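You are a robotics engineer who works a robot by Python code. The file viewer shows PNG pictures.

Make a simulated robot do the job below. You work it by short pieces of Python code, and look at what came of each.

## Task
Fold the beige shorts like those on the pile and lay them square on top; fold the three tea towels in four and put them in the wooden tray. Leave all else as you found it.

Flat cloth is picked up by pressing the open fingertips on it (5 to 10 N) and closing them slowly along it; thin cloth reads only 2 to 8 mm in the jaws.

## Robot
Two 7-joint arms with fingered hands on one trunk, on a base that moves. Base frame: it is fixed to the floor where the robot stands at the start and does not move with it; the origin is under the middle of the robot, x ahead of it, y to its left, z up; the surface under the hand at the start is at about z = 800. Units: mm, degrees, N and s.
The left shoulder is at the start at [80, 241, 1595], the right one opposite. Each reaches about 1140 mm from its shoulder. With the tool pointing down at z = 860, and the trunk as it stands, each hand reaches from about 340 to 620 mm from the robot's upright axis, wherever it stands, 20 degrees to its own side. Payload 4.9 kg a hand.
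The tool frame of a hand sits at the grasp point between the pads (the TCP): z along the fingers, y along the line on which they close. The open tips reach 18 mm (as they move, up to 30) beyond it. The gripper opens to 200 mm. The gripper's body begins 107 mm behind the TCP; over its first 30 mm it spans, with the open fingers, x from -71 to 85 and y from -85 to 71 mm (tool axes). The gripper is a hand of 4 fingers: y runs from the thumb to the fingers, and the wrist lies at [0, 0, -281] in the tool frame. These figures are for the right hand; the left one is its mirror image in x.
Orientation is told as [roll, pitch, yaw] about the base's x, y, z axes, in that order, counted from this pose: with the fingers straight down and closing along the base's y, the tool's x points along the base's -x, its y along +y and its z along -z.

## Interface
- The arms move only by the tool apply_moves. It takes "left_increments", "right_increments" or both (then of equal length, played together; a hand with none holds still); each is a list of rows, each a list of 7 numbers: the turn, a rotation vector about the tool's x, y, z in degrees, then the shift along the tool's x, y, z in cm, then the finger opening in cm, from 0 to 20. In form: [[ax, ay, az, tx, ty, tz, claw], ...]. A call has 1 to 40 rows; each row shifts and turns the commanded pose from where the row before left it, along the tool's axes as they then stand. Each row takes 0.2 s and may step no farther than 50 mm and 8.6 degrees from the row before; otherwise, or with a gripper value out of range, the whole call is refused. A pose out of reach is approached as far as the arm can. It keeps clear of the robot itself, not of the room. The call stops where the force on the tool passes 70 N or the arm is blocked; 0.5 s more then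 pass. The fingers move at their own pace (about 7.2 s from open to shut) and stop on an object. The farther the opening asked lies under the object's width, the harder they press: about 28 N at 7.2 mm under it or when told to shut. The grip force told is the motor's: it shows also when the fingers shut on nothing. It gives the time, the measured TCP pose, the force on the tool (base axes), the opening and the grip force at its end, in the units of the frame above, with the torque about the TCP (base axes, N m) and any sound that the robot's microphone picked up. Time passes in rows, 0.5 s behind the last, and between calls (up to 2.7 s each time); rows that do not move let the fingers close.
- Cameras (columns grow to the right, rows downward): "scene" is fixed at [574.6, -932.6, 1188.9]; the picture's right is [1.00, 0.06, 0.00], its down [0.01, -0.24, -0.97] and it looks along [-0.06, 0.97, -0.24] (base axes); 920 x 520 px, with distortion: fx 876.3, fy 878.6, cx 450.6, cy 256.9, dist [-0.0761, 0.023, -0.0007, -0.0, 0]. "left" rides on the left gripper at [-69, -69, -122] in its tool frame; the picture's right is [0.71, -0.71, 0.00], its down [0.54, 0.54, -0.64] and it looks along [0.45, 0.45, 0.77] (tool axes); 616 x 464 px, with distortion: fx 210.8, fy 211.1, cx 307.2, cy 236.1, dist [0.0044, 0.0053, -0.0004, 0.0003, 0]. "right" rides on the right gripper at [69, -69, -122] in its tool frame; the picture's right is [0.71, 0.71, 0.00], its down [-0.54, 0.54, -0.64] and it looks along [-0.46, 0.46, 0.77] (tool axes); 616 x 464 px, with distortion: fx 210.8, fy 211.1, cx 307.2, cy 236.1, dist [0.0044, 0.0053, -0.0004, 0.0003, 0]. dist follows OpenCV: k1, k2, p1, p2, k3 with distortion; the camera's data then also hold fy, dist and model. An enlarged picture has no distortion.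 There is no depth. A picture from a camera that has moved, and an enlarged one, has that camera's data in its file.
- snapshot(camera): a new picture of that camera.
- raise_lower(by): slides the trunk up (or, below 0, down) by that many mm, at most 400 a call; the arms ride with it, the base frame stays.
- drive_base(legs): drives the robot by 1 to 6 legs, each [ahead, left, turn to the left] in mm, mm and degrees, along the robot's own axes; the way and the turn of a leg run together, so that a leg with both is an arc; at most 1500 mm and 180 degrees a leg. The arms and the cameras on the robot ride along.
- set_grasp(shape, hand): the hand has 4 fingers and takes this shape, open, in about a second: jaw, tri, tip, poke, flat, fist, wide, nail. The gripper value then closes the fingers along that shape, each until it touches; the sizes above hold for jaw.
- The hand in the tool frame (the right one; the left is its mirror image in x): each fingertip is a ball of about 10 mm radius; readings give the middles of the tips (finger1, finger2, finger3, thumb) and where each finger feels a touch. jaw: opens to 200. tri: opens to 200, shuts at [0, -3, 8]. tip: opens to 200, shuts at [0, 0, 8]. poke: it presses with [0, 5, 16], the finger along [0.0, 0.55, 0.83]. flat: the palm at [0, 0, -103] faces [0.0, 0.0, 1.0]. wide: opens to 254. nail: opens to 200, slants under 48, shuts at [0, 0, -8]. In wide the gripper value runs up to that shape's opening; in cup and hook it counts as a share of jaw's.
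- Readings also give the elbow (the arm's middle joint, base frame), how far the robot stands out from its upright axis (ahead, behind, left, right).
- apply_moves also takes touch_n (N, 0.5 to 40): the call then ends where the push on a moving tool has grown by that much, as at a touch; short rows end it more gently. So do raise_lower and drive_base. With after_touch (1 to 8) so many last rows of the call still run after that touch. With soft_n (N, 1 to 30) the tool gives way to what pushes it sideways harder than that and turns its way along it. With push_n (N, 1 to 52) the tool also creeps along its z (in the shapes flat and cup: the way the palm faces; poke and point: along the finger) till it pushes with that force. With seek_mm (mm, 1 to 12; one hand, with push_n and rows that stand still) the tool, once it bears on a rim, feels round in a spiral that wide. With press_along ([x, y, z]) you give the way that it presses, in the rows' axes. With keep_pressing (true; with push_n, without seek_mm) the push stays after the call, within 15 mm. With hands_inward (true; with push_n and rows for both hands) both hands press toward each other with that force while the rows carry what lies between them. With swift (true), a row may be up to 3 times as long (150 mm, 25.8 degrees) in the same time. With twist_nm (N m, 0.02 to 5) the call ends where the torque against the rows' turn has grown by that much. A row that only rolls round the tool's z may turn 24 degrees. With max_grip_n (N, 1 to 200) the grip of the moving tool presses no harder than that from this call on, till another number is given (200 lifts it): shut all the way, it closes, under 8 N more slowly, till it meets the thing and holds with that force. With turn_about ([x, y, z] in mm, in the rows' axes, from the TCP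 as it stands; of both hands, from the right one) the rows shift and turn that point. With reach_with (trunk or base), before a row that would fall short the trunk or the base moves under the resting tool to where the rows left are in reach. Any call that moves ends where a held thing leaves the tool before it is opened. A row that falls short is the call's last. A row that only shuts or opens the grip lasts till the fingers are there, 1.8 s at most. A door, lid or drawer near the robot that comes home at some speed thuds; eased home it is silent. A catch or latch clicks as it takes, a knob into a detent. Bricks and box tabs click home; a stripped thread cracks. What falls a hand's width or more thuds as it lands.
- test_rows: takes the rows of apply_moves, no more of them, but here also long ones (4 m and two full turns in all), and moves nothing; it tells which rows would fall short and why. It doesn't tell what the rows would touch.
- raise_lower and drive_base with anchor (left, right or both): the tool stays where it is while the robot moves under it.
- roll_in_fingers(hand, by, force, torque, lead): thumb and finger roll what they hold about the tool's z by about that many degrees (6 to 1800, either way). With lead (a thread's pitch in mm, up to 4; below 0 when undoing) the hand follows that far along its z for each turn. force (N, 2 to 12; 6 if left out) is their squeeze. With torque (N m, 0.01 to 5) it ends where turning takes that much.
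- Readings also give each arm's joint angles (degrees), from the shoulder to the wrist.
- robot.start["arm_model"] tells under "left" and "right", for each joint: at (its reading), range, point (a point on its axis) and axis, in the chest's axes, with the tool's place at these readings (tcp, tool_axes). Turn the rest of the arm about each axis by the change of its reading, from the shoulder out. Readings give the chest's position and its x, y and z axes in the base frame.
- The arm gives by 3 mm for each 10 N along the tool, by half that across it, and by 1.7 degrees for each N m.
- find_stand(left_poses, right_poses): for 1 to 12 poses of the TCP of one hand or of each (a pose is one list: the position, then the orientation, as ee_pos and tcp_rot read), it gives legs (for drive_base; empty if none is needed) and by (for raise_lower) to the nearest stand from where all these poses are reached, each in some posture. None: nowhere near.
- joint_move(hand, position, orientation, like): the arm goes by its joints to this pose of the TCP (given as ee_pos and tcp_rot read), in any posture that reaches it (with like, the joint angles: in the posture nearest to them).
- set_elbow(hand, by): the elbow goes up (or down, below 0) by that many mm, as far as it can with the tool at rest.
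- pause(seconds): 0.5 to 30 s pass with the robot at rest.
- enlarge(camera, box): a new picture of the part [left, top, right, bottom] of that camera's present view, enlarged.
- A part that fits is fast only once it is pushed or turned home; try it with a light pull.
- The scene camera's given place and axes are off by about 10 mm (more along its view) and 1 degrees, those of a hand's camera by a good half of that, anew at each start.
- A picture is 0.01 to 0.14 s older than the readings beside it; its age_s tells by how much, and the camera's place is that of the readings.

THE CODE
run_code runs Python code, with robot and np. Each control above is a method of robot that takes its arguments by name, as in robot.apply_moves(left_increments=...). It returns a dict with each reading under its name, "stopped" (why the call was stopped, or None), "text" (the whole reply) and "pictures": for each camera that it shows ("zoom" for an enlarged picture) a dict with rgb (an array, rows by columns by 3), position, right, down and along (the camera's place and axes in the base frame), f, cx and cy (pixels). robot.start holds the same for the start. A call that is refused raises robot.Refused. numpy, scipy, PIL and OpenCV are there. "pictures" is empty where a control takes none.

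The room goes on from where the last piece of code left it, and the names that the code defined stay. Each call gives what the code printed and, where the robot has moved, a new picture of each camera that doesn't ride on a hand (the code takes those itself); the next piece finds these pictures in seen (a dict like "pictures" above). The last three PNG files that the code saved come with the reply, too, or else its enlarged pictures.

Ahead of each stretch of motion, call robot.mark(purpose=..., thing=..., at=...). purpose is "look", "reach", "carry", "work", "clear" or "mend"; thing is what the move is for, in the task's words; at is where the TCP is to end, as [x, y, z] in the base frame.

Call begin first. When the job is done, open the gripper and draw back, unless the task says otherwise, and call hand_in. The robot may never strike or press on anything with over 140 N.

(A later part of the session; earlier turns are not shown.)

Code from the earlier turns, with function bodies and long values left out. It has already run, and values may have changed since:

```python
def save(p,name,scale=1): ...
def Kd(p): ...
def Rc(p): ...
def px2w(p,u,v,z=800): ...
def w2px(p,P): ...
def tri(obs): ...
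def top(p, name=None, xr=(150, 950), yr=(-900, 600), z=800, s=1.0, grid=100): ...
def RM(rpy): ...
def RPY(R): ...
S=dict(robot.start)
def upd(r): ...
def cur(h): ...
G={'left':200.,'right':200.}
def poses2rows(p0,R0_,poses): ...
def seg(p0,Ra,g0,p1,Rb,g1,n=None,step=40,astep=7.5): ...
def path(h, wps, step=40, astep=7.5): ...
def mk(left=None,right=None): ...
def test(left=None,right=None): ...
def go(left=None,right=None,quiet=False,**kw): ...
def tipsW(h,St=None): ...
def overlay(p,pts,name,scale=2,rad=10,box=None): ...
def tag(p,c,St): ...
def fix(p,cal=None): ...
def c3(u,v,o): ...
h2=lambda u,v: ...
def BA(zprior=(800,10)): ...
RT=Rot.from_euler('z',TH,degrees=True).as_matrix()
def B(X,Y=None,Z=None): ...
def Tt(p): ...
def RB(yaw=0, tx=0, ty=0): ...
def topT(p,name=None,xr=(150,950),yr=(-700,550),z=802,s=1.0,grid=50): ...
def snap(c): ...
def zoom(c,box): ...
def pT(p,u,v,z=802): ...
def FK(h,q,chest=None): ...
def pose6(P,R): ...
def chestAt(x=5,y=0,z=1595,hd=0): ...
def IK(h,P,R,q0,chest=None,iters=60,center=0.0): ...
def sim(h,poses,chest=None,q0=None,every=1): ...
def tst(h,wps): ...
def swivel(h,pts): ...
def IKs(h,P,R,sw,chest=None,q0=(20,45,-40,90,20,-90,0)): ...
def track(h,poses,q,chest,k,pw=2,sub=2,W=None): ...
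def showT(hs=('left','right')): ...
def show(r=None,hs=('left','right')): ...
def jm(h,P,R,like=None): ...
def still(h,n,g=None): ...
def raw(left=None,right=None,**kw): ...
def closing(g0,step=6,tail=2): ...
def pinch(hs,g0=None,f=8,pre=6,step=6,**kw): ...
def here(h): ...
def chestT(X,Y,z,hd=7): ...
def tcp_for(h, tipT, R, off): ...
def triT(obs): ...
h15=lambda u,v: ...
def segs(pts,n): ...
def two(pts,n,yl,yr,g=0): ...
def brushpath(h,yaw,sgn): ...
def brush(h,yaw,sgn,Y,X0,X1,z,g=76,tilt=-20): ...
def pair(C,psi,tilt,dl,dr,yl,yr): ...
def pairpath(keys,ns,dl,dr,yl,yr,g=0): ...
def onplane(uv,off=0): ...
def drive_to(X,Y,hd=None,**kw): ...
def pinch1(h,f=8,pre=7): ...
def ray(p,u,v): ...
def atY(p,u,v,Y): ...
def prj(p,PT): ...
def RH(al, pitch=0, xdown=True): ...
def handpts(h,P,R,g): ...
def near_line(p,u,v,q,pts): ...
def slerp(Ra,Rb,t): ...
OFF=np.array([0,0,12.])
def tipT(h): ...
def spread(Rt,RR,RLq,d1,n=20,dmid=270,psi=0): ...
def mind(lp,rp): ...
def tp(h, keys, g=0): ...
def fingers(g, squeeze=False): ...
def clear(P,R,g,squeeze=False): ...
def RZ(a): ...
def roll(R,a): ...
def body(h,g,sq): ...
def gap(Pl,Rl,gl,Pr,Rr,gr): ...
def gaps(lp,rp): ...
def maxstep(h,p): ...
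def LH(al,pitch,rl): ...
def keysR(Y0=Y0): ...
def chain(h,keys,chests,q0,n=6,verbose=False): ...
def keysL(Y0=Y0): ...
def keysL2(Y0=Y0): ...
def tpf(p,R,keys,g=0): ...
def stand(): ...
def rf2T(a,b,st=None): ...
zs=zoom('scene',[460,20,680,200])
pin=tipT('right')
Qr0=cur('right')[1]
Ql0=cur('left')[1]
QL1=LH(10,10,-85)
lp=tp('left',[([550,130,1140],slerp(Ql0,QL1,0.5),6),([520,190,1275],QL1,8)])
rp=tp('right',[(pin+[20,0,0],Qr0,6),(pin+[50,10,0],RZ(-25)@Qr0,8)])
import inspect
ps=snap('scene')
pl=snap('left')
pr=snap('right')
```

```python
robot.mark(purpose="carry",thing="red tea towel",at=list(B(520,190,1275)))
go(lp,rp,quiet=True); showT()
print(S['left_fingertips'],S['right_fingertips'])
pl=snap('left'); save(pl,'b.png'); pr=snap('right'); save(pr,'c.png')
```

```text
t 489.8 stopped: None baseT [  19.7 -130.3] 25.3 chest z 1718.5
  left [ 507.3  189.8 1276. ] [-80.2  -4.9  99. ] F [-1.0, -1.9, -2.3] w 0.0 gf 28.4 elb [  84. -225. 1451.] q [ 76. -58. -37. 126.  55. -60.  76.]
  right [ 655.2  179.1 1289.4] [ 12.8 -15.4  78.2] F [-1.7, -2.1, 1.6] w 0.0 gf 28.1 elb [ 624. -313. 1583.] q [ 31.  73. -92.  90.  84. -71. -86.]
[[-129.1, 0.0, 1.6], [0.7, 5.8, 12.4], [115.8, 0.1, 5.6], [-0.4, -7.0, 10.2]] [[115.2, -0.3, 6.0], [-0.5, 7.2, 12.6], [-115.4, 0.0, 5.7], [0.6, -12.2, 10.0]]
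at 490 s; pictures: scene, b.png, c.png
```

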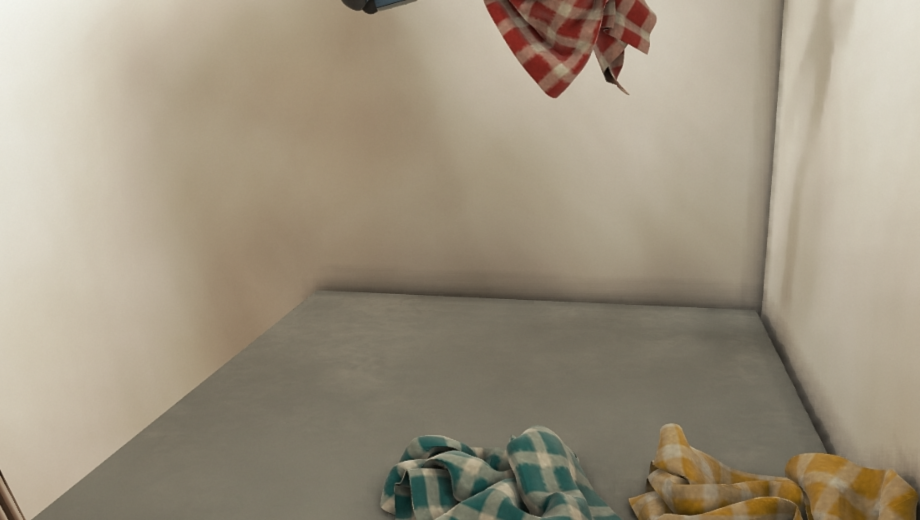

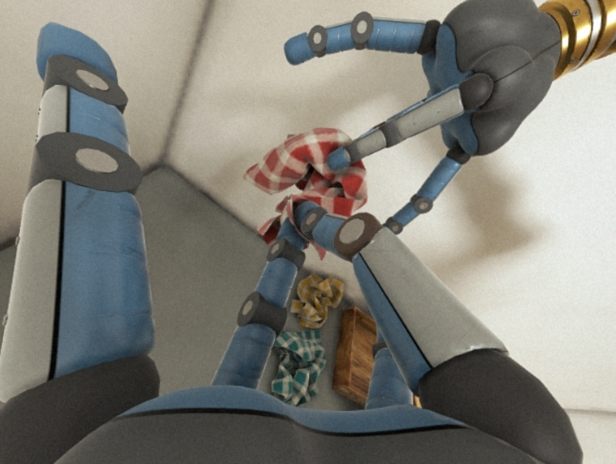

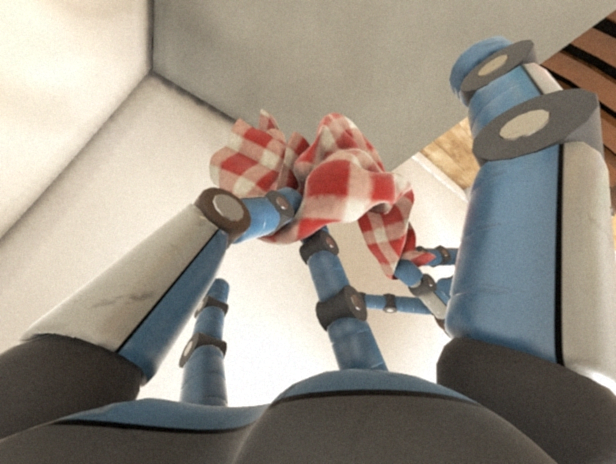

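```python
robot.mark(purpose="clear",thing="red tea towel",at=list(cur('right')[0]))
raw(right=still('right',2,40)); showT(['left'])
print(S['left_fingertips'],S['right_fingertips'])
pl=snap('left'); save(pl,'b.png'); pr=snap('right'); save(pr,'c.png')
```

```text
t 491.6 stopped: None baseT [  19.7 -130.3] 25.3 chest z 1718.5
  right [ 655.6  178.7 1289.3] [ 12.8 -15.4  78.2] F [-1.8, -2.0, 2.0] w 40.4 gf 0.1 elb [ 624. -313. 1583.] q [ 31.  73. -92.  90.  84. -71. -86.]
t 491.6 stopped: None baseT [  19.7 -130.3] 25.3 chest z 1718.5
  left [ 507.8  189.5 1275.8] [-80.2  -5.   99. ] F [-1.2, -1.3, -2.5] w 0.0 gf 28.0 elb [  84. -225. 1451.] q [ 76. -58. -37. 126.  55. -60.  75.]
[[-129.1, 0.0, 1.6], [0.3, 6.9, 11.8], [115.8, 0.1, 5.6], [-0.4, -7.0, 10.2]] [[145.9, -0.3, -13.2], [0.4, 29.9, 8.3], [-143.4, 0.1, -11.5], [-0.7, -30.2, 8.5]]
at 492 s; pictures: scene, b.png, c.png
```

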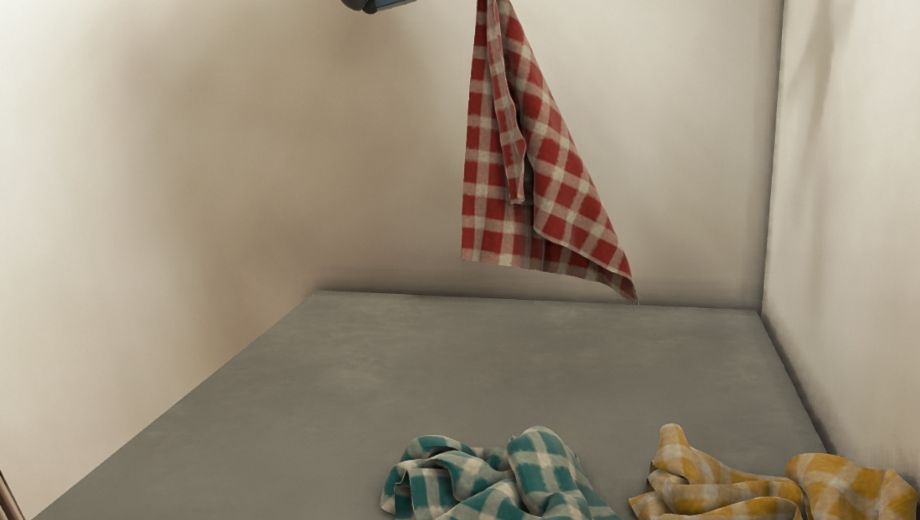

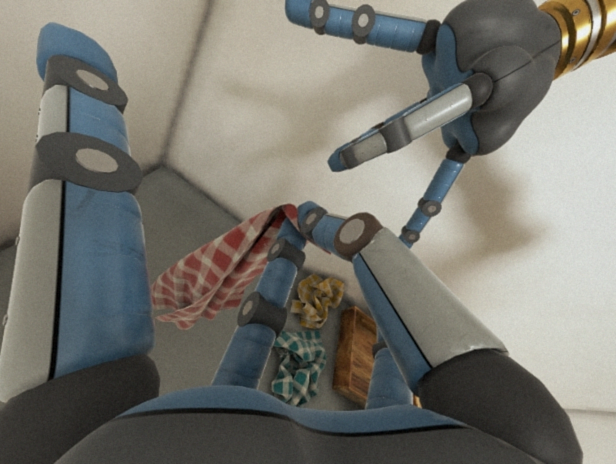

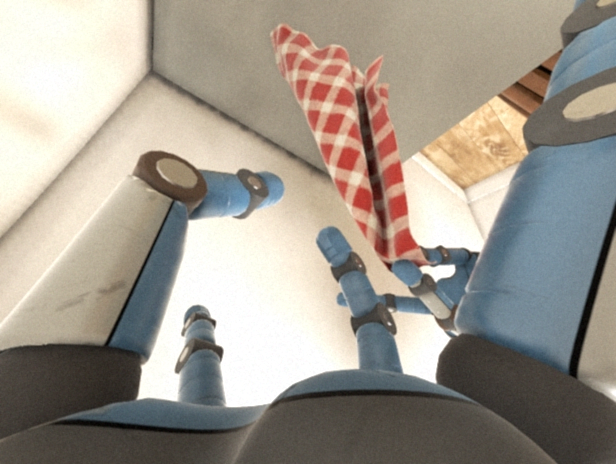

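```python
ps=snap('scene'); save(ps,'a.png')
zs=zoom('scene',[400,0,680,340]); save(zs,'b.png')
zr=zoom('right',[250,10,450,280]); save(zr,'c.png')
print(zs['rgb'].shape,zr['rgb'].shape)
```

```text
(518, 920, 3) (462, 616, 3)
at 495 s; pictures: a.png, b.png, c.png
```

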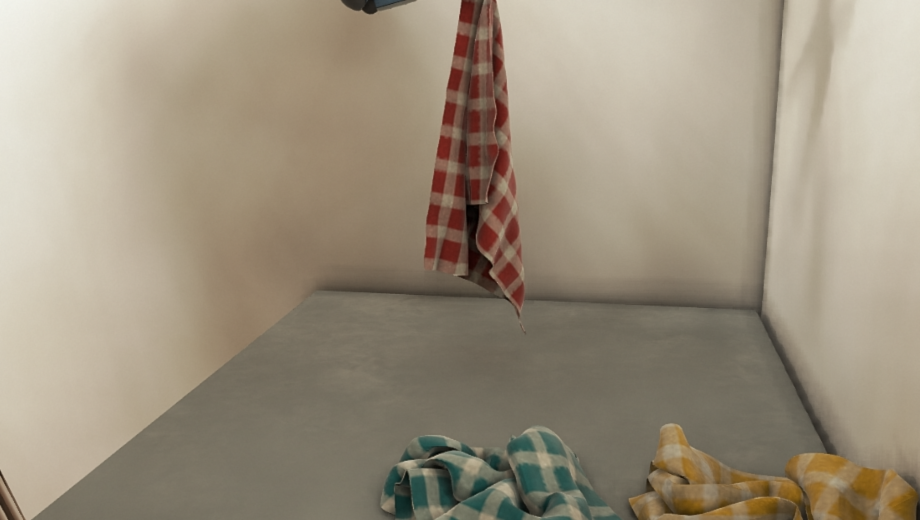

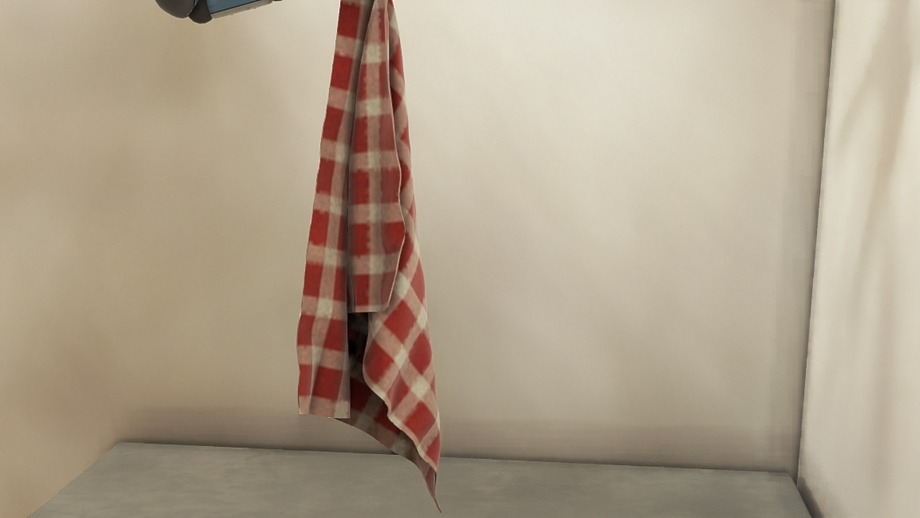

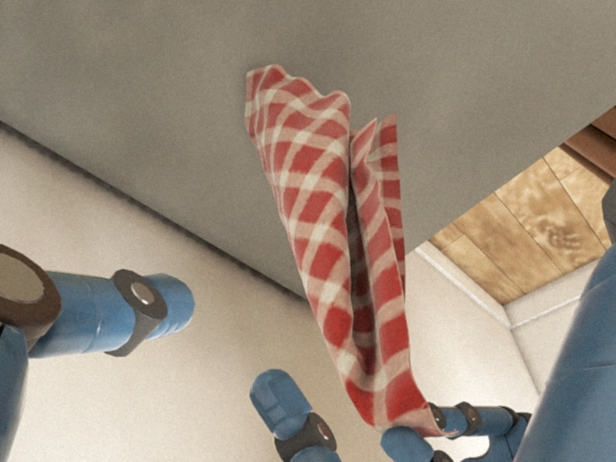

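```python
print('B',triT([(zs,299,414),(zr,396,114)]))
print('B2',triT([(zs,349,417),(zr,378,128)]))
print('C',triT([(zs,440,512),(zr,246,72)]), triT([(zs,440,512),(zr,247,128)]))
print('D',triT([(zs,352,311),(zr,376,119)]))
print(tipT('left'),tipT('right'))
zs2=zoom('scene',[400,190,540,290]); save(zs2,'a.png')
zr2=zoom('right',[330,50,400,130]); save(zr2,'b.png')
pl=snap('left'); zl=zoom('left',[140,190,320,340]); save(zl,'c.png')
```

```text
B (array([479., 143., 926.]), array([5.9, 5.9]))
B2 (array([501., 161., 927.]), array([9.8, 9.8]))
C (array([595., 238., 818.]), array([19.2, 19.2])) (array([572., 292., 803.]), array([1.2, 1.2]))
D (array([ 526.,  143., 1006.]), array([11.2, 11.2]))
[ 519.4  191.5 1273.8] [ 653.6  182.3 1278. ]
at 499 s; pictures: a.png, b.png, c.png
```

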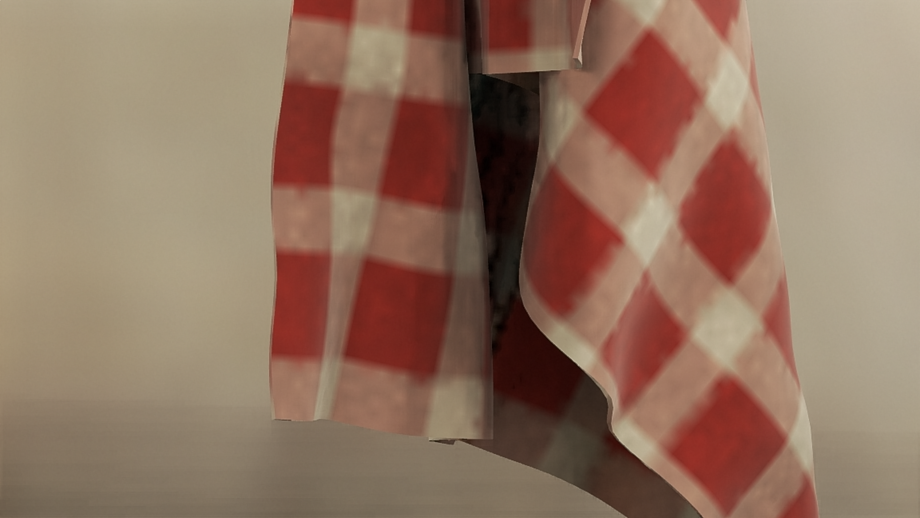

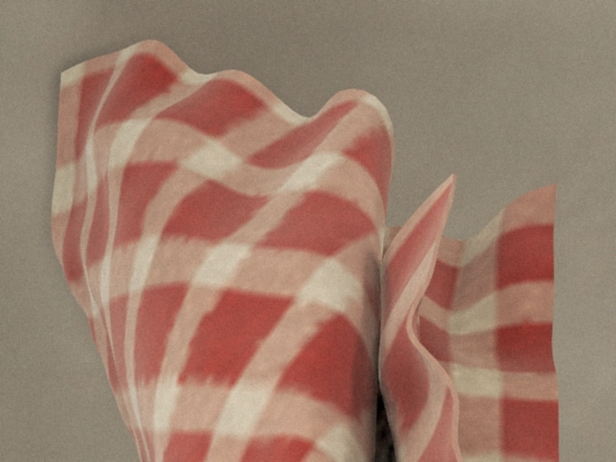

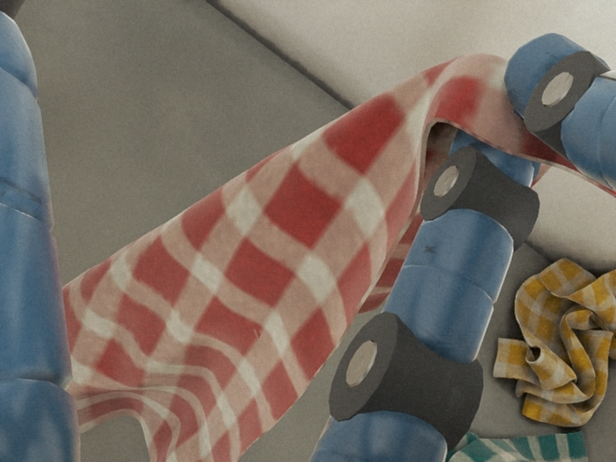

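```python
def LEAN(vx,vy,yaw):
    # fingers lean by (vx,vy) degrees toward +X,+Y
    return RB(yaw,vx,vy)
def unlean(R):
    Q=RT.T@R;z=Q[:,2];a=np.degrees(np.arccos(-z[2]));u=z[:2]/max(1e-9,np.linalg.norm(z[:2]));v=u*a
    M=(RT.T@RB(0,v[0],v[1])).T@Q
    return v[0],v[1],-np.degrees(np.arctan2(M[1,0],M[0,0]))
print(unlean(cur('right')[1]),unlean(RH(45,10,False)),unlean(cur('left')[1]))
def bez(P,t):
    P=[np.array(p,float) for p in P]
    while len(P)>1: P=[a*(1-t)+b*t for a,b in zip(P[:-1],P[1:])]
    return P[0]
def flow(h,ctrl,ors,n,g):
    p0=tipT(h);o0=np.array(unlean(cur(h)[1]));out=[]
    for i in range(1,n+1):
        t=i/n;p=bez([p0]+ctrl,t);o=bez([o0]+ors,t);R=RB(o[2],o[0],o[1])
        out.append((B(p)-R@OFF,R,g))
    return out
o1=np.array(unlean(RH(45,10,False)));o1[2]=-135
rp=flow('right',[(720,-20,1280),(520,-90,1060),(415,75,1010)],[o1],32,35)
lp=tp('left',[((520,190,1335),cur('left')[1],12),((520,190,1335),cur('left')[1],20)])
print(maxstep('right',rp)); print(gaps(lp,rp))
sim('right',rp,every=4); sim('left',lp[:12],every=4)
print(test(lp,rp)['text'][:200])
```

```text
(np.float64(-9.583409884400536), np.float64(17.46942137195902), np.float64(79.93772854404031)) (np.float64(56.56854249492382), np.float64(56.568542494923804), np.float64(-135.0)) (np.float64(79.05187962846509), np.float64(13.743436819836967), np.float64(94.78883178593092))
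(19, np.float64(6.8))
[74, 70, 66, 63, 62, 61, 61, 62, 65, 64, 62, 63, 66, 72, 79, 88, 98, 109, 121, 133, 138, 135, 133, 132, 131, 131, 132, 134, 136, 139, 142, 146]
right [ 661.  160. 1289.] err 0 0 q [ 34.  72. -93.  93.  81. -70. -80.] elbT [ 623. -337. 1579.]
right [ 666.   93. 1275.] err 0 0 q [ 47.  68. -97. 107.  68. -67. -51.] elbT [ 596. -429. 1547.]
right [ 653.   40. 1246.] err 0 0 q [  61.   59. -102.  117.   51.  -65.  -25.] elbT [ 529. -500. 1480.]
right [ 623.    2. 1206.] err 0 0 q [  79.   46. -113.  123.   34.  -62.   -6.] elbT [ 409. -541. 1394.]
right [ 583.  -20. 1160.] err 0 0 q [ 105.   37. -133.  125.   19.  -51.   11.] elbT [ 273. -552. 1346.]
right [ 536.  -24. 1113.] err 28 5 q [ 105.   42. -142.  120.    8.  -36.   46.] elbT [ 273. -577. 1362.]
right [ 487.   -9. 1068.] err 81 13 q [ 105.   38. -142.  112.   16.  -25.   62.] elbT [ 269. -556. 1347.]
right [ 439.   26. 1032.] err 129 19 q [ 105.   30. -142.   92.  102.   -7.   -7.] elbT [ 258. -499. 1314.]
right [ 407.   67. 1012.] err 128 25 q [ 105.   19. -142.   71.  160.  -26.  -57.] elbT [ 244. -422. 1285.]
left [ 508.  189. 1281.] err 0 0 q [ 76. -58. -38. 127.  54. -60.  76.] elbT [  88. -226. 1452.]
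left [ 508.  189. 1301.] err 0 0 q [ 76. -59. -39. 129.  51. -61.  78.] elbT [  91. -231. 1460.]
left [ 508.  188. 1322.] err 0 0 q [ 77. -60. -40. 132.  49. -62.  80.] elbT [  93. -236. 1468.]
left [ 508.  188. 1337.] err 0 0 q [ 77. -61. -42. 134.  47. -63.  81.] elbT [  95. -240. 1474.]
right hand would fall short: row 21, 22, 23, 24, 25, 26, 27, 28, 29, 30, 31, 32 (row 21: joint 1, 3 at its end (1 is at the shoulder); short by 14.0 mm and 5.0 degrees; another posture of the arm reaches the last pose; with reach_with the robot looks for a place from which the rows are in reach)
left fingertips at the last pose, as now bent (base frame): [[525.0, 254.0, 1347.0], [538.0, 125.0, 1327.0], [537.0, 10.0, 1326.0], [539.0, 125.0, 1342.0]]
right fingertips at the last pose, as now bent (base frame): [[421.0, 24.0, 1159.0], [435.0, -2.0, 1012.0], [380.0, -7.0, 872.0], [398.0, 45.0, 1012.0]]
right hand would fall short: row 21, 22, 23, 24, 25, 26, 27, 28, 29, 30, 31, 32 (row 21: joint 1, 3 at its end (1 is at the shoulder); short by 14.0 mm and 5.0 degrees; another posture of the arm reac
at 500 s; pictures: scene
```

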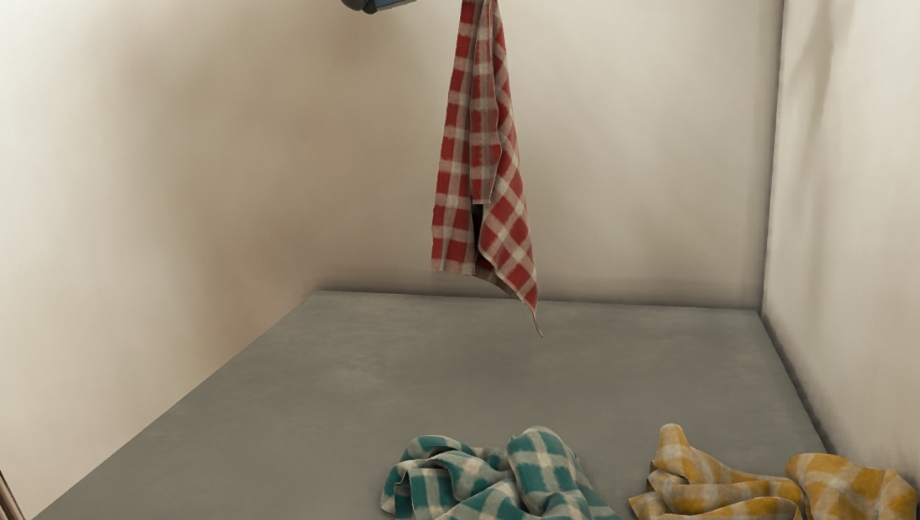

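```python
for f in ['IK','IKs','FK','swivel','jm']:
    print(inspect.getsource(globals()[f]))
print([(np.round(k[0]),np.round(unlean(k[1]))) for k in keysR]); print([(np.round(k[0]),np.round(unlean(k[1]))) for k in keysL2])
for nm,tip,R in [('a45',(415,75,1010),RH(45,10,False)),('a45g',(495,160,1010),RH(45,10,False)),('a70',(460,60,1010),RH(70,10,False)),('a70g',(495,160,1010),RH(70,10,False))]:
    for sw in (-30,0,20,40,60,80):
        for q0 in [(20,45,-40,90,20,-90,0),(40,20,-40,90,-90,-60,100),(40,20,-40,90,90,60,-100)]:
            try:
                r=IKs('right',B(tip)-R@OFF,R,sw,q0=q0); print(nm,sw,[np.round(x) if not hasattr(x,'shape') or np.ndim(x)<2 else Tt(x[3]).round() for x in r])
            except Exception as e: print(e);break
    break
```

```text
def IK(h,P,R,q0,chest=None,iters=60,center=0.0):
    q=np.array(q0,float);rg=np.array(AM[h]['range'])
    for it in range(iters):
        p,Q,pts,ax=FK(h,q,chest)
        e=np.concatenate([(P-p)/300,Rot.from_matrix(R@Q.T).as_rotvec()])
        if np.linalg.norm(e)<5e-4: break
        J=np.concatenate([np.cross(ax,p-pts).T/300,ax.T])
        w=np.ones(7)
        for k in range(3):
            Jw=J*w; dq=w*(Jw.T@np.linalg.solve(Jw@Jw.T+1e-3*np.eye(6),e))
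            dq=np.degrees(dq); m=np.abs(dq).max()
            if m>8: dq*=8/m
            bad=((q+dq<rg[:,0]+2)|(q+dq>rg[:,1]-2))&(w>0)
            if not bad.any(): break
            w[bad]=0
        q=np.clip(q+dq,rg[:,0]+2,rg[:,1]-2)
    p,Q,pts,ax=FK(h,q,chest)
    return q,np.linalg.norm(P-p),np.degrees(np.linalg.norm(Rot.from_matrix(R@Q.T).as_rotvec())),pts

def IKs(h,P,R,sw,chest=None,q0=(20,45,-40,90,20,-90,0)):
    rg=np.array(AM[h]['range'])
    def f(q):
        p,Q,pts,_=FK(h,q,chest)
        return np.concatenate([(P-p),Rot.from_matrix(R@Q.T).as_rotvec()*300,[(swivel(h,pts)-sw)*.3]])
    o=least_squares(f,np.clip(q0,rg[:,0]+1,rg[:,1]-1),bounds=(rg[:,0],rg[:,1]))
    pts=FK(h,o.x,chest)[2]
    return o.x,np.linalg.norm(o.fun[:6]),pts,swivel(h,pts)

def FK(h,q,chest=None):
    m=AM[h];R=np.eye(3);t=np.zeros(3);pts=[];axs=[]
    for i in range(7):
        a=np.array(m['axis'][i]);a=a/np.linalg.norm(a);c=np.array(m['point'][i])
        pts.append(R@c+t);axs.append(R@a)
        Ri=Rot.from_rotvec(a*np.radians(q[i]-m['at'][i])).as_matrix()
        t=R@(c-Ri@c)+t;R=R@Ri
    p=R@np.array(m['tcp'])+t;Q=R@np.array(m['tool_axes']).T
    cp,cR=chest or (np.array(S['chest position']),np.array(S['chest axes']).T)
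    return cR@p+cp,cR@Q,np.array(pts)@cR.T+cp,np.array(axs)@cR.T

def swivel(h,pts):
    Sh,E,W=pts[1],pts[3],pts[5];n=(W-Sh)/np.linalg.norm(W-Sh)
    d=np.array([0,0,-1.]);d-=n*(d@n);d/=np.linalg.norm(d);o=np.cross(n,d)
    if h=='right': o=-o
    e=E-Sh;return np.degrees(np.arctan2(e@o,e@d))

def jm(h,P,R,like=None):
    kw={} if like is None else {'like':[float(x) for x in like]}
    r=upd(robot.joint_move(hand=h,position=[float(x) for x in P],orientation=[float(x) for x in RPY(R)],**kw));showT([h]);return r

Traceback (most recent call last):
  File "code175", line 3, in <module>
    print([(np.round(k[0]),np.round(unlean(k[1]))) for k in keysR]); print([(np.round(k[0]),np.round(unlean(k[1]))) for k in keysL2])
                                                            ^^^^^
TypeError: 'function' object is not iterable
at 500 s; pictures: none, as the robot has not moved
```

```python
def postures(h,tip,R,chest=None,sws=(-30,0,20,40,60,80)):
    for sw in sws:
        seen_=[]
        for q0 in [(20,45,-40,90,20,-90,0),(40,20,-40,90,-90,-60,100),(40,20,-40,90,90,60,-100),(40,20,-40,90,0,60,100),(40,20,-40,90,-90,60,100)]:
            q,e,pts,s=IKs(h,B(tip)-R@OFF,R,sw,chest,q0=q0)
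            if e<2 and not any(np.abs(q-x).max()<5 for x in seen_):
                seen_.append(q);print(' sw',sw,round(s),q.round(),Tt(pts[3]).round())
print(swivel('right',FK('right',S['right_joint angles'])[2]))
for nm,tip,R in [('a45',(415,75,1010),RH(45,10,False)),('a70',(460,60,1010),RH(70,10,False))]:
    print(nm);postures('right',tip,R)
```

```text
79.45477975818386
a45
 sw -30 -30 [-17. -29. -16.  87.  30.  26.  56.] [  56. -425. 1307.]
 sw 0 0 [-60. -26.   0.  87.  72.  42.  32.] [ 185. -469. 1297.]
 sw 20 20 [-90. -27.  12.  87.  88.  56.  29.] [ 276. -460. 1301.]
 sw 40 33 [-107.  -29.   17.   87.   97.   65.   30.] [ 330. -440. 1308.]
 sw 60 33 [-107.  -29.   17.   87.   97.   65.   30.] [ 330. -441. 1309.]
 sw 80 33 [-107.  -29.   17.   87.   97.   65.   30.] [ 331. -441. 1309.]
a70
 sw -30 -30 [ 38. -28. -18.  86.  86. -61. -29.] [  30. -263. 1305.]
 sw -30 -30 [ 38. -28. -18.  86. -94.  61. 151.] [  30. -263. 1305.]
 sw 0 0 [ -7. -25.   0.  86. 110. -40. -33.] [  71. -392. 1295.]
 sw 0 0 [ -7. -25.   0.  86. -70.  40. 147.] [  71. -392. 1295.]
 sw 20 20 [-37. -26.  13.  86. 135. -28. -47.] [ 131. -460. 1299.]
 sw 20 20 [-37. -26.  13.  86. -45.  28. 133.] [ 131. -461. 1299.]
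 sw 40 35 [-57. -29.  19.  86. 164. -23. -67.] [ 187. -495. 1308.]
 sw 40 40 [-64. -30.  21.  86.  -3.  22. 103.] [ 210. -504. 1312.]
 sw 60 35 [-57. -29.  20.  86. 164. -23. -67.] [ 188. -496. 1308.]
 sw 60 60 [-86. -35.  25.  86.  41.  27.  71.] [ 298. -519. 1332.]
 sw 80 80 [-106.  -41.   25.   86.   68.   39.   56.] [ 384. -501. 1356.]
at 500 s; pictures: none, as the robot has not moved
```

```python
QL=RZ(15)@cur('left')[1]
for al in (60,70,80):
    print(al);postures('right',(645-100*np.cos(np.radians(al)),177-100*np.sin(np.radians(al)),1010),RH(al,3,False),sws=(-30,-15,0,20,40))
o1=np.array(unlean(RH(70,3,False)));print(o1)
rp=flow('right',[(760,20,1280),(660,-40,1080),(611,83,1010)],[o1],32,35)
lp=tp('left',[((520,192,1290),cur('left')[1],6),((660,215,1335),QL,18),((660,215,1335),QL,8)])
print(maxstep('right',rp)); print(gaps(lp,rp))
sim('right',rp,every=4); sim('left',lp,every=4)
print(test(lp,rp)['text'][:100])
```

```text
60
 sw -30 -30 [ 62. -17. -41.  70.  98. -55. -39.] [ 130. -230. 1282.]
 sw -30 -30 [ 62. -17. -41.  70. -82.  55. 141.] [ 130. -230. 1282.]
 sw -15 -15 [ 35. -13. -27.  70. 112. -47. -42.] [ 140. -284. 1274.]
 sw -15 -15 [ 35. -13. -27.  70. -68.  47. 138.] [ 140. -284. 1274.]
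 sw 0 0 [ -6. -10.   0.  70. 129. -39. -48.] [ 162. -334. 1271.]
 sw 0 0 [ -6. -10.   0.  70. -51.  39. 132.] [ 162. -334. 1271.]
 sw 20 20 [-57. -14.  34.  70. 159. -32. -65.] [ 209. -391. 1276.]
 sw 20 20 [-57. -14.  34.  70. -21.  32. 115.] [ 209. -391. 1276.]
 sw 40 23 [-62. -15.  36.  70. 164. -31. -68.] [ 218. -398. 1278.]
 sw 40 40 [-85. -21.  44.  70.  15.  31.  92.] [ 271. -428. 1290.]
70
 sw -30 -30 [ 88. -15. -57.  65.  85. -70. -34.] [ 185. -214. 1281.]
 sw -30 -30 [ 88. -15. -57.  65. -95.  70. 146.] [ 185. -214. 1281.]
 sw -15 -15 [ 65.  -9. -48.  65.  97. -62. -34.] [ 185. -264. 1272.]
 sw -15 -15 [ 65.  -9. -48.  65. -83.  62. 146.] [ 185. -264. 1272.]
 sw 0 0 [  4.  -5.   0.  65. 111. -54. -36.] [ 198. -313. 1269.]
 sw 0 0 [  4.  -5.   0.  65. -69.  54. 144.] [ 198. -313. 1269.]
 sw 20 20 [-67. -11.  53.  65. 133. -44. -44.] [ 232. -372. 1274.]
 sw 20 20 [-66. -11.  53.  65. -47.  44. 136.] [ 232. -372. 1274.]
 sw 40 40 [-89. -19.  58.  65. 160. -38. -58.] [ 282. -415. 1289.]
 sw 40 40 [-89. -19.  58.  65. -20.  38. 122.] [ 282. -415. 1289.]
80
 sw -30 -30 [-57.  14.  93.  56.  75. -81. -33.] [ 253. -212. 1285.]
 sw -30 -30 [ -57.   14.   93.   56. -105.   81.  147.] [ 253. -212. 1285.]
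 sw -15 -15 [-53.   8.  77.  56.  88. -74. -32.] [ 250. -254. 1276.]
 sw -15 -15 [-54.   8.  77.  56. -92.  74. 148.] [ 250. -254. 1276.]
 sw 0 0 [ 11.   3.  -1.  56. 101. -67. -33.] [ 256. -297. 1274.]
 sw 0 0 [ 11.   3.  -1.  56. -79.  67. 147.] [ 256. -297. 1274.]
 sw 20 20 [ 76.  10. -84.  56. 120. -58. -36.] [ 280. -350. 1278.]
 sw 20 20 [ 76.  10. -84.  56. -60.  58. 143.] [ 280. -350. 1278.]
 sw 40 40 [  75.   19. -100.   56.  142.  -50.  -44.] [ 317. -391. 1293.]
 sw 40 40 [  75.   19. -100.   56.  -38.   50.  136.] [ 317. -391. 1293.]
[  29.8   81.8 -110. ]
(18, np.float64(6.1))
[78, 77, 76, 75, 74, 73, 68, 64, 62, 63, 65, 69, 69, 67, 69, 73, 81, 91, 103, 114, 113, 113, 114, 116, 117, 120, 123, 128, 133, 139, 146, 154]
right [ 665.  163. 1289.] err 0 0 q [ 34.  72. -92.  92.  82. -70. -82.] elbT [ 622. -336. 1576.]
right [ 690.  108. 1276.] err 0 0 q [ 46.  67. -94. 100.  75. -64. -63.] elbT [ 595. -420. 1539.]
right [ 700.   64. 1249.] err 0 0 q [ 58.  59. -96. 105.  68. -58. -46.] elbT [ 538. -484. 1481.]
right [ 697.   32. 1211.] err 0 0 q [  71.   48. -100.  106.   63.  -52.  -34.] elbT [ 456. -517. 1413.]
right [ 685.   13. 1167.] err 0 0 q [  85.   37. -106.  105.   64.  -46.  -28.] elbT [ 365. -518. 1356.]
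right [ 666.    8. 1120.] err 0 0 q [  98.   30. -116.   99.   74.  -38.  -27.] elbT [ 293. -501. 1322.]
right [ 644.   17. 1075.] err 0 0 q [ 104.   27. -124.   90.  100.  -30.  -35.] elbT [ 265. -485. 1309.]
right [ 622.   42. 1035.] err 0 0 q [ 105.   22. -127.   77.  132.  -32.  -49.] elbT [ 256. -447. 1294.]
right [ 607.   72. 1011.] err 0 0 q [ 104.   14. -123.   65.  141.  -41.  -48.] elbT [ 248. -388. 1278.]
left [ 508.  190. 1279.] err 0 0 q [ 76. -58. -38. 126.  54. -60.  76.] elbT [  88. -225. 1451.]
left [ 508.  190. 1289.] err 0 0 q [ 76. -58. -38. 128.  53. -61.  77.] elbT [  90. -228. 1455.]
left [ 532.  193. 1300.] err 0 0 q [ 79. -60. -42. 127.  50. -57.  77.] elbT [ 107. -232. 1467.]
left [ 563.  198. 1310.] err 0 0 q [ 81. -62. -47. 125.  47. -52.  75.] elbT [ 129. -235. 1484.]
left [ 594.  202. 1320.] err 0 0 q [ 84. -64. -51. 122.  44. -46.  74.] elbT [ 148. -236. 1497.]
left [ 626.  207. 1330.] err 0 0 q [ 85. -64. -56. 119.  42. -39.  76.] elbT [ 157. -233. 1499.]
left [ 649.  210. 1337.] err 0 0 q [ 86. -64. -59. 116.  40. -34.  76.] elbT [ 166. -230. 1501.]
left [ 649.  210. 1337.] err 0 0 q [ 86. -64. -59. 116.  40. -34.  76.] elbT [ 166. -230. 1501.]
left [ 649.  210. 1337.] err 0 0 q [ 86. -64. -59. 116.  40. -34.  76.] elbT [ 166. -230. 1501.]
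every row is in reach
left fingertips at the last pose, as now bent (base frame): [[633.0, 253.0, 1348.0], [680.0, 133.0, 1328.0], [709.0, 21.0, 1326.0], [680.0, 132.0, 1342.0]]
right fingertips at the last pose, as now bent (base frame): [[608.0, -8.0, 1158.0], [640.0, -10.0, 1011.0], [600.0, -22.0, 866.0], [587.0, 17.0, 1011.0]]
every row is in reach
left fingertips at the last pose, as now bent (base frame): [[633.0, 253.0, 13
at 500 s; pictures: scene
```

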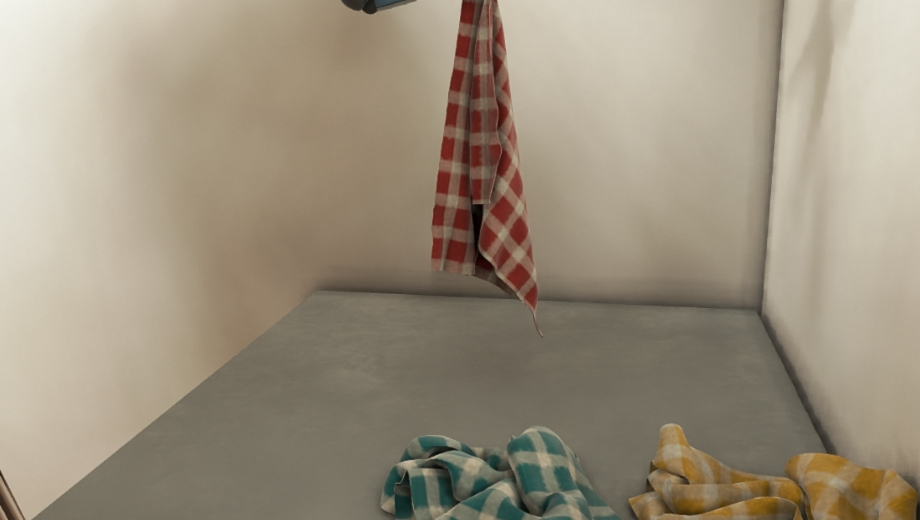

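```python
robot.mark(purpose="reach",thing="red tea towel",at=list(B(611,83,1010)))
go(lp,rp,quiet=True); showT()
print(S['left_fingertips'])
pr=snap('right'); save(pr,'c.png')
```

```text
t 507.0 stopped: None baseT [  19.7 -130.3] 25.3 chest z 1718.6
  left [ 648.6  210.6 1336.9] [-80.2  -5.  113.8] F [0.8, -2.6, -0.9] w 0.0 gf 28.0 elb [ 124. -212. 1451.] q [ 81. -56. -62. 116.  32. -28.  92.]
  right [ 605.3   70.6 1010.5] [  -1.5   86.8 -111.6] F [-3.6, -0.6, 1.0] w 35.4 gf 0.0 elb [ 257. -404. 1283.] q [ 100.   16. -124.   66.  149.  -39.  -52.]
[[-129.1, 0.0, 1.6], [0.3, 6.9, 11.8], [115.8, 0.1, 5.6], [-0.4, -7.0, 10.2]]
at 507 s; pictures: scene, c.png
```

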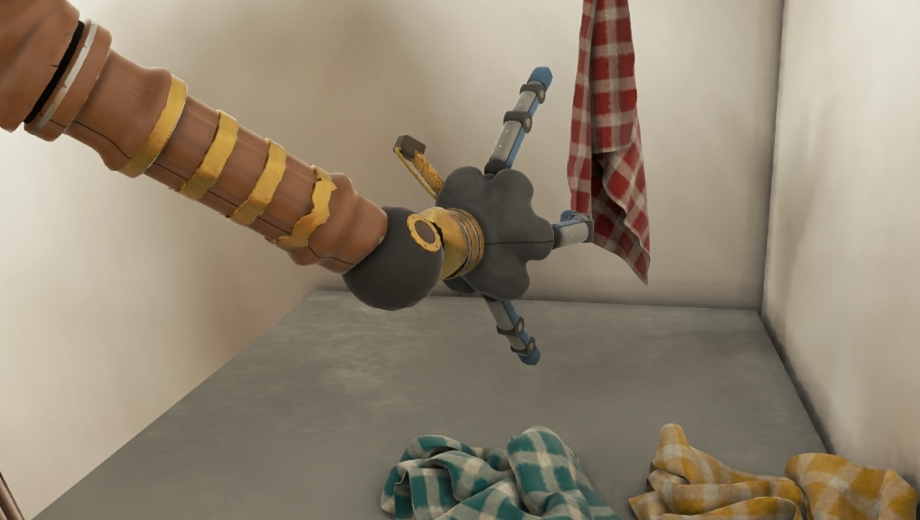

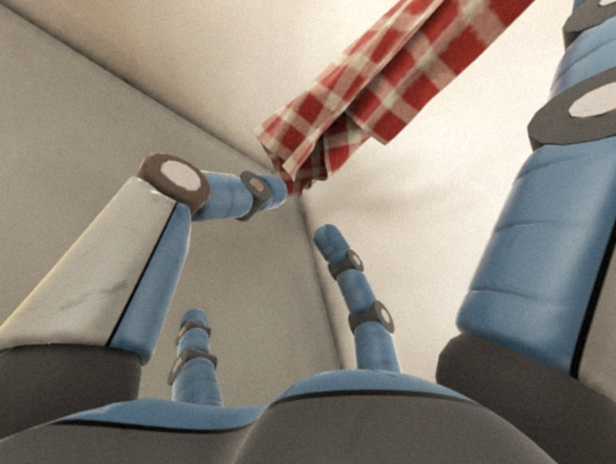

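```python
zs=zoom('scene',[520,130,700,270]); save(zs,'a.png')
zr=zoom('right',[230,70,410,205]); save(zr,'b.png')
pl=snap('left'); save(pl,'c.png')
```

```text
at 508 s; pictures: a.png, b.png, c.png
```

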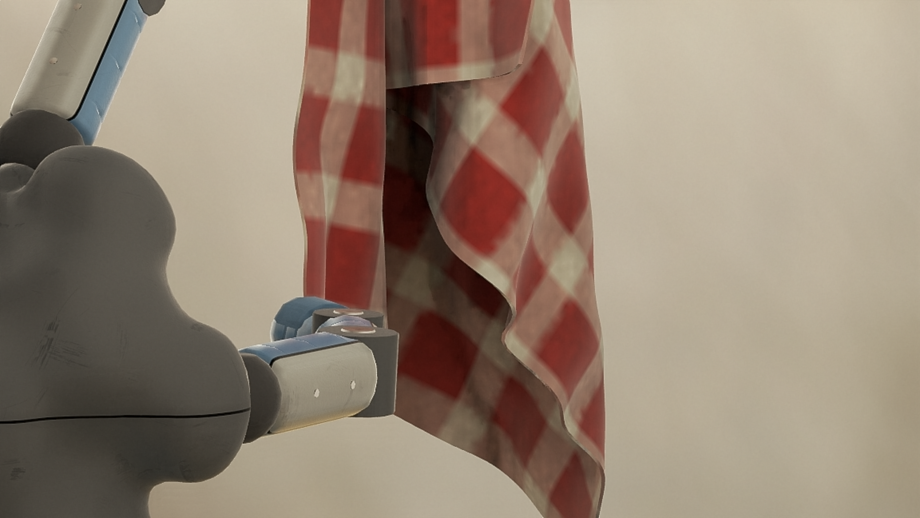

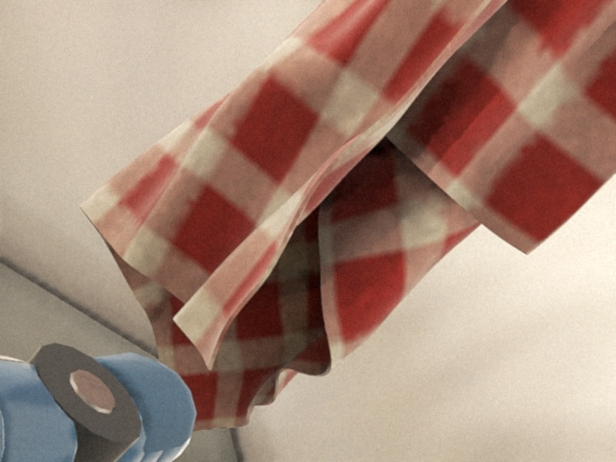

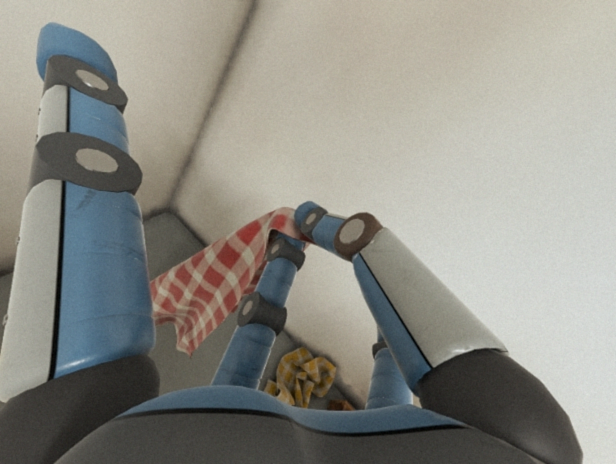

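```python
free=[(386,0),(385,150),(383,250),(386,330),(388,420)]
ridge=[(308,0),(294,150),(305,240),(304,300),(303,420)]
print('corner',near_line(zr,212,368,zs,free))
print('edge up',near_line(zr,300,222,zs,free),near_line(zr,390,135,zs,free))
print('ridge bottom',near_line(zr,80,207,zs,ridge))
print('D',triT([(zs,520,66),(zr,527,253)]))
for Y in (130,145,160,175,190):
    print(Y,atY(zr,212,368,Y).round(),atY(zr,174,320,Y).round(),atY(zr,185,302,Y).round())
```

```text
corner (np.float64(0.15745742769999466), array([654., 184., 975.]))
edge up (np.float64(0.1727530373915796), array([ 650.,  205., 1028.])) (np.float64(0.24650517102931901), array([ 650.,  203., 1065.]))
ridge bottom (np.float64(0.12495627363882832), array([622., 285., 952.]))
D (array([ 691.,  168., 1076.]), array([0.6, 0.6]))
130 [ 615.  130. 1004.] [ 597.  130. 1009.] [ 596.  130. 1015.]
145 [625. 145. 996.] [ 606.  145. 1002.] [ 605.  145. 1008.]
160 [636. 160. 988.] [615. 160. 995.] [ 614.  160. 1001.]
175 [647. 175. 980.] [624. 175. 987.] [622. 175. 994.]
190 [657. 190. 972.] [633. 190. 980.] [631. 190. 987.]
at 508 s; pictures: none, as the robot has not moved
```

```python
zsb=zoom('scene',[520,130,700,270]); save(zsb,'a.png')
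zrb=zoom('right',[230,70,410,205]); save(zrb,'b.png')
```

```text
at 508 s; pictures: a.png, b.png
```

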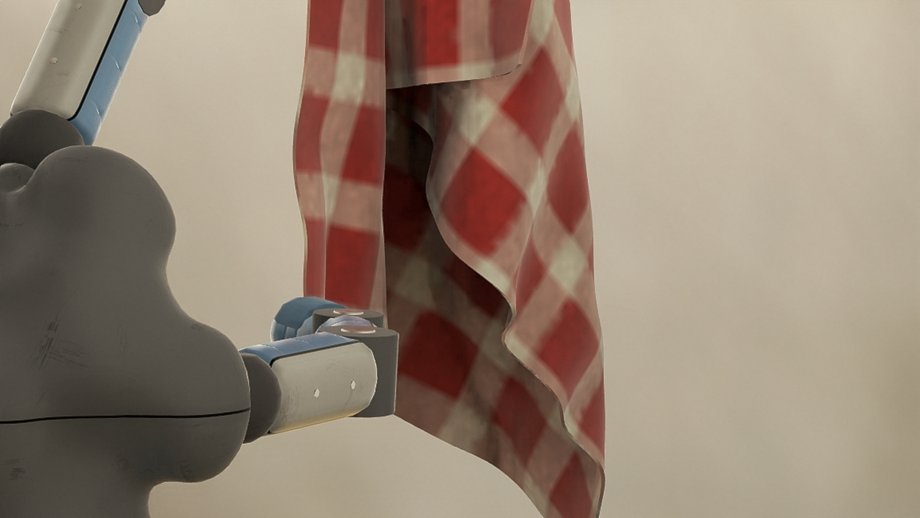

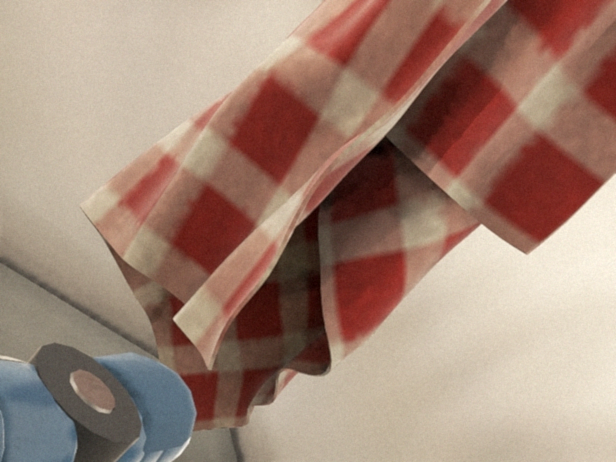

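```python
robot.mark(purpose="reach",thing="red tea towel",at=list(B(652,198,1000)))
QR=RH(70,0,False)
rp=tp('right',[((631,143,1000),QR,5,58)])
go(None,rp,quiet=True); showT(['right'])
zs2=zoom('scene',[520,130,700,270]); save(zs2,'a.png')
zr2=zoom('right',[210,90,410,240]); save(zr2,'b.png')
```

```text
t 510.7 stopped: None baseT [  19.7 -130.3] 25.3 chest z 1718.6
  right [ 628.2  131.  1000.5] [ -47.7   89.7 -157.8] F [-3.7, 0.4, 0.9] w 58.9 gf 0.2 elb [ 281. -321. 1278.] q [ 60.   9. -79.  52. 145. -46. -54.]
at 511 s; pictures: scene, a.png, b.png
```

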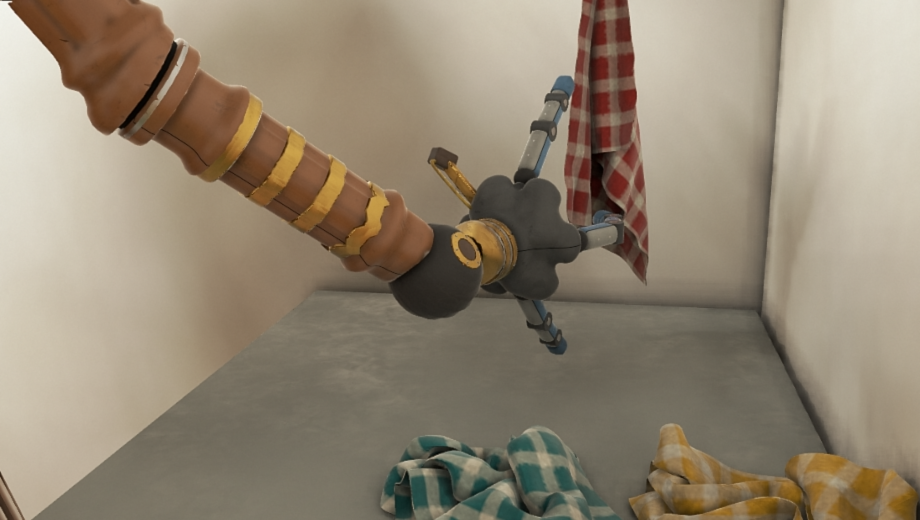

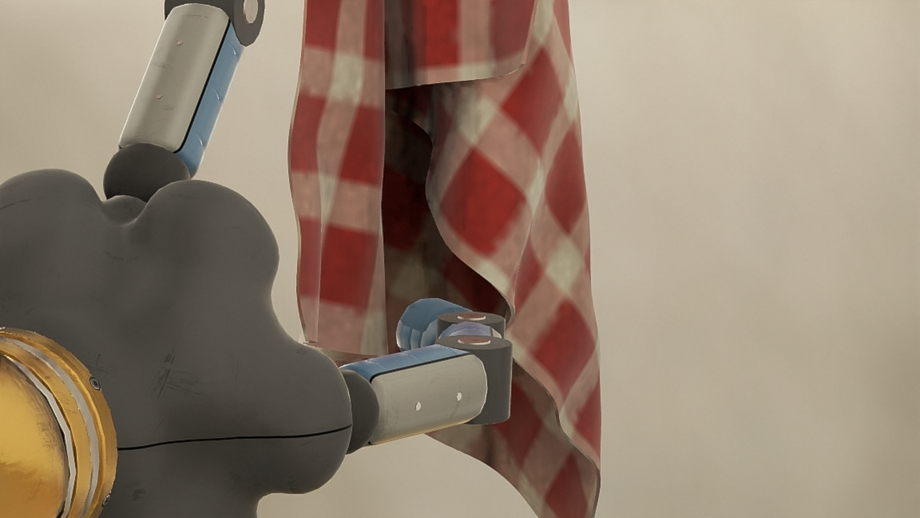

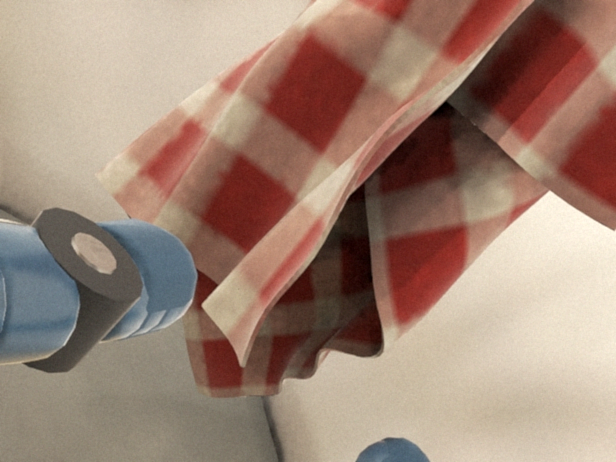

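```python
print('fold',triT([(zr,212,368),(zr2,245,366)]))
print('corner',triT([(zr,174,320),(zr2,202,305)]))
print('ridge',triT([(zr,80,207),(zr2,96,177)]))
free=[(385,0),(384,150),(382,250),(387,340),(390,420)]
print(near_line(zr2,245,366,zs2,free), near_line(zr2,96,177,zs2,[(300,250),(303,345),(305,400)]))
print(triT([(zr2,96,177),(zs2,303,342)]),triT([(zr,80,207),(zs2,303,342)]))
for Y in (150,165,180,195):
    print(Y,atY(zr2,245,366,Y).round(),atY(zr2,202,305,Y).round(),atY(zs2,387,355,Y).round())
```

```text
fold (array([636., 161., 987.]), array([0.8, 0.8]))
corner (array([633., 191., 979.]), array([0.3, 0.3]))
ridge (array([611., 257., 964.]), array([0.1, 0.1]))
(np.float64(0.04342423471725151), array([654., 182., 972.])) (np.float64(0.08386512864327288), array([622., 285., 951.]))
(array([619., 271., 962.]), array([5.3, 5.3])) (array([620., 274., 962.]), array([5.1, 5.1]))
150 [626. 150. 994.] [ 605.  150. 1003.] [654. 150. 988.]
165 [639. 165. 984.] [615. 165. 994.] [654. 165. 984.]
180 [652. 180. 974.] [625. 180. 985.] [654. 180. 981.]
195 [666. 195. 964.] [636. 195. 977.] [653. 195. 978.]
at 511 s; pictures: none, as the robot has not moved
```

```python
rp=tp('right',[((642,189,1003),QR,4,46)])
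go(None,rp,quiet=True); showT(['right'])
zs3=zoom('scene',[520,130,700,270]); save(zs3,'a.png')
zr3=zoom('right',[210,120,410,270]); save(zr3,'b.png')
```

```text
t 512.2 stopped: None baseT [  19.7 -130.3] 25.3 chest z 1718.7
  right [ 637.6  178.6 1002.9] [125.9  89.8  15.9] F [-4.9, 0.7, 1.6] w 46.6 gf 0.1 elb [ 317. -294. 1287.] q [ 34.  13. -63.  46. 157. -44. -62.]
at 512 s; pictures: scene, a.png, b.png
```

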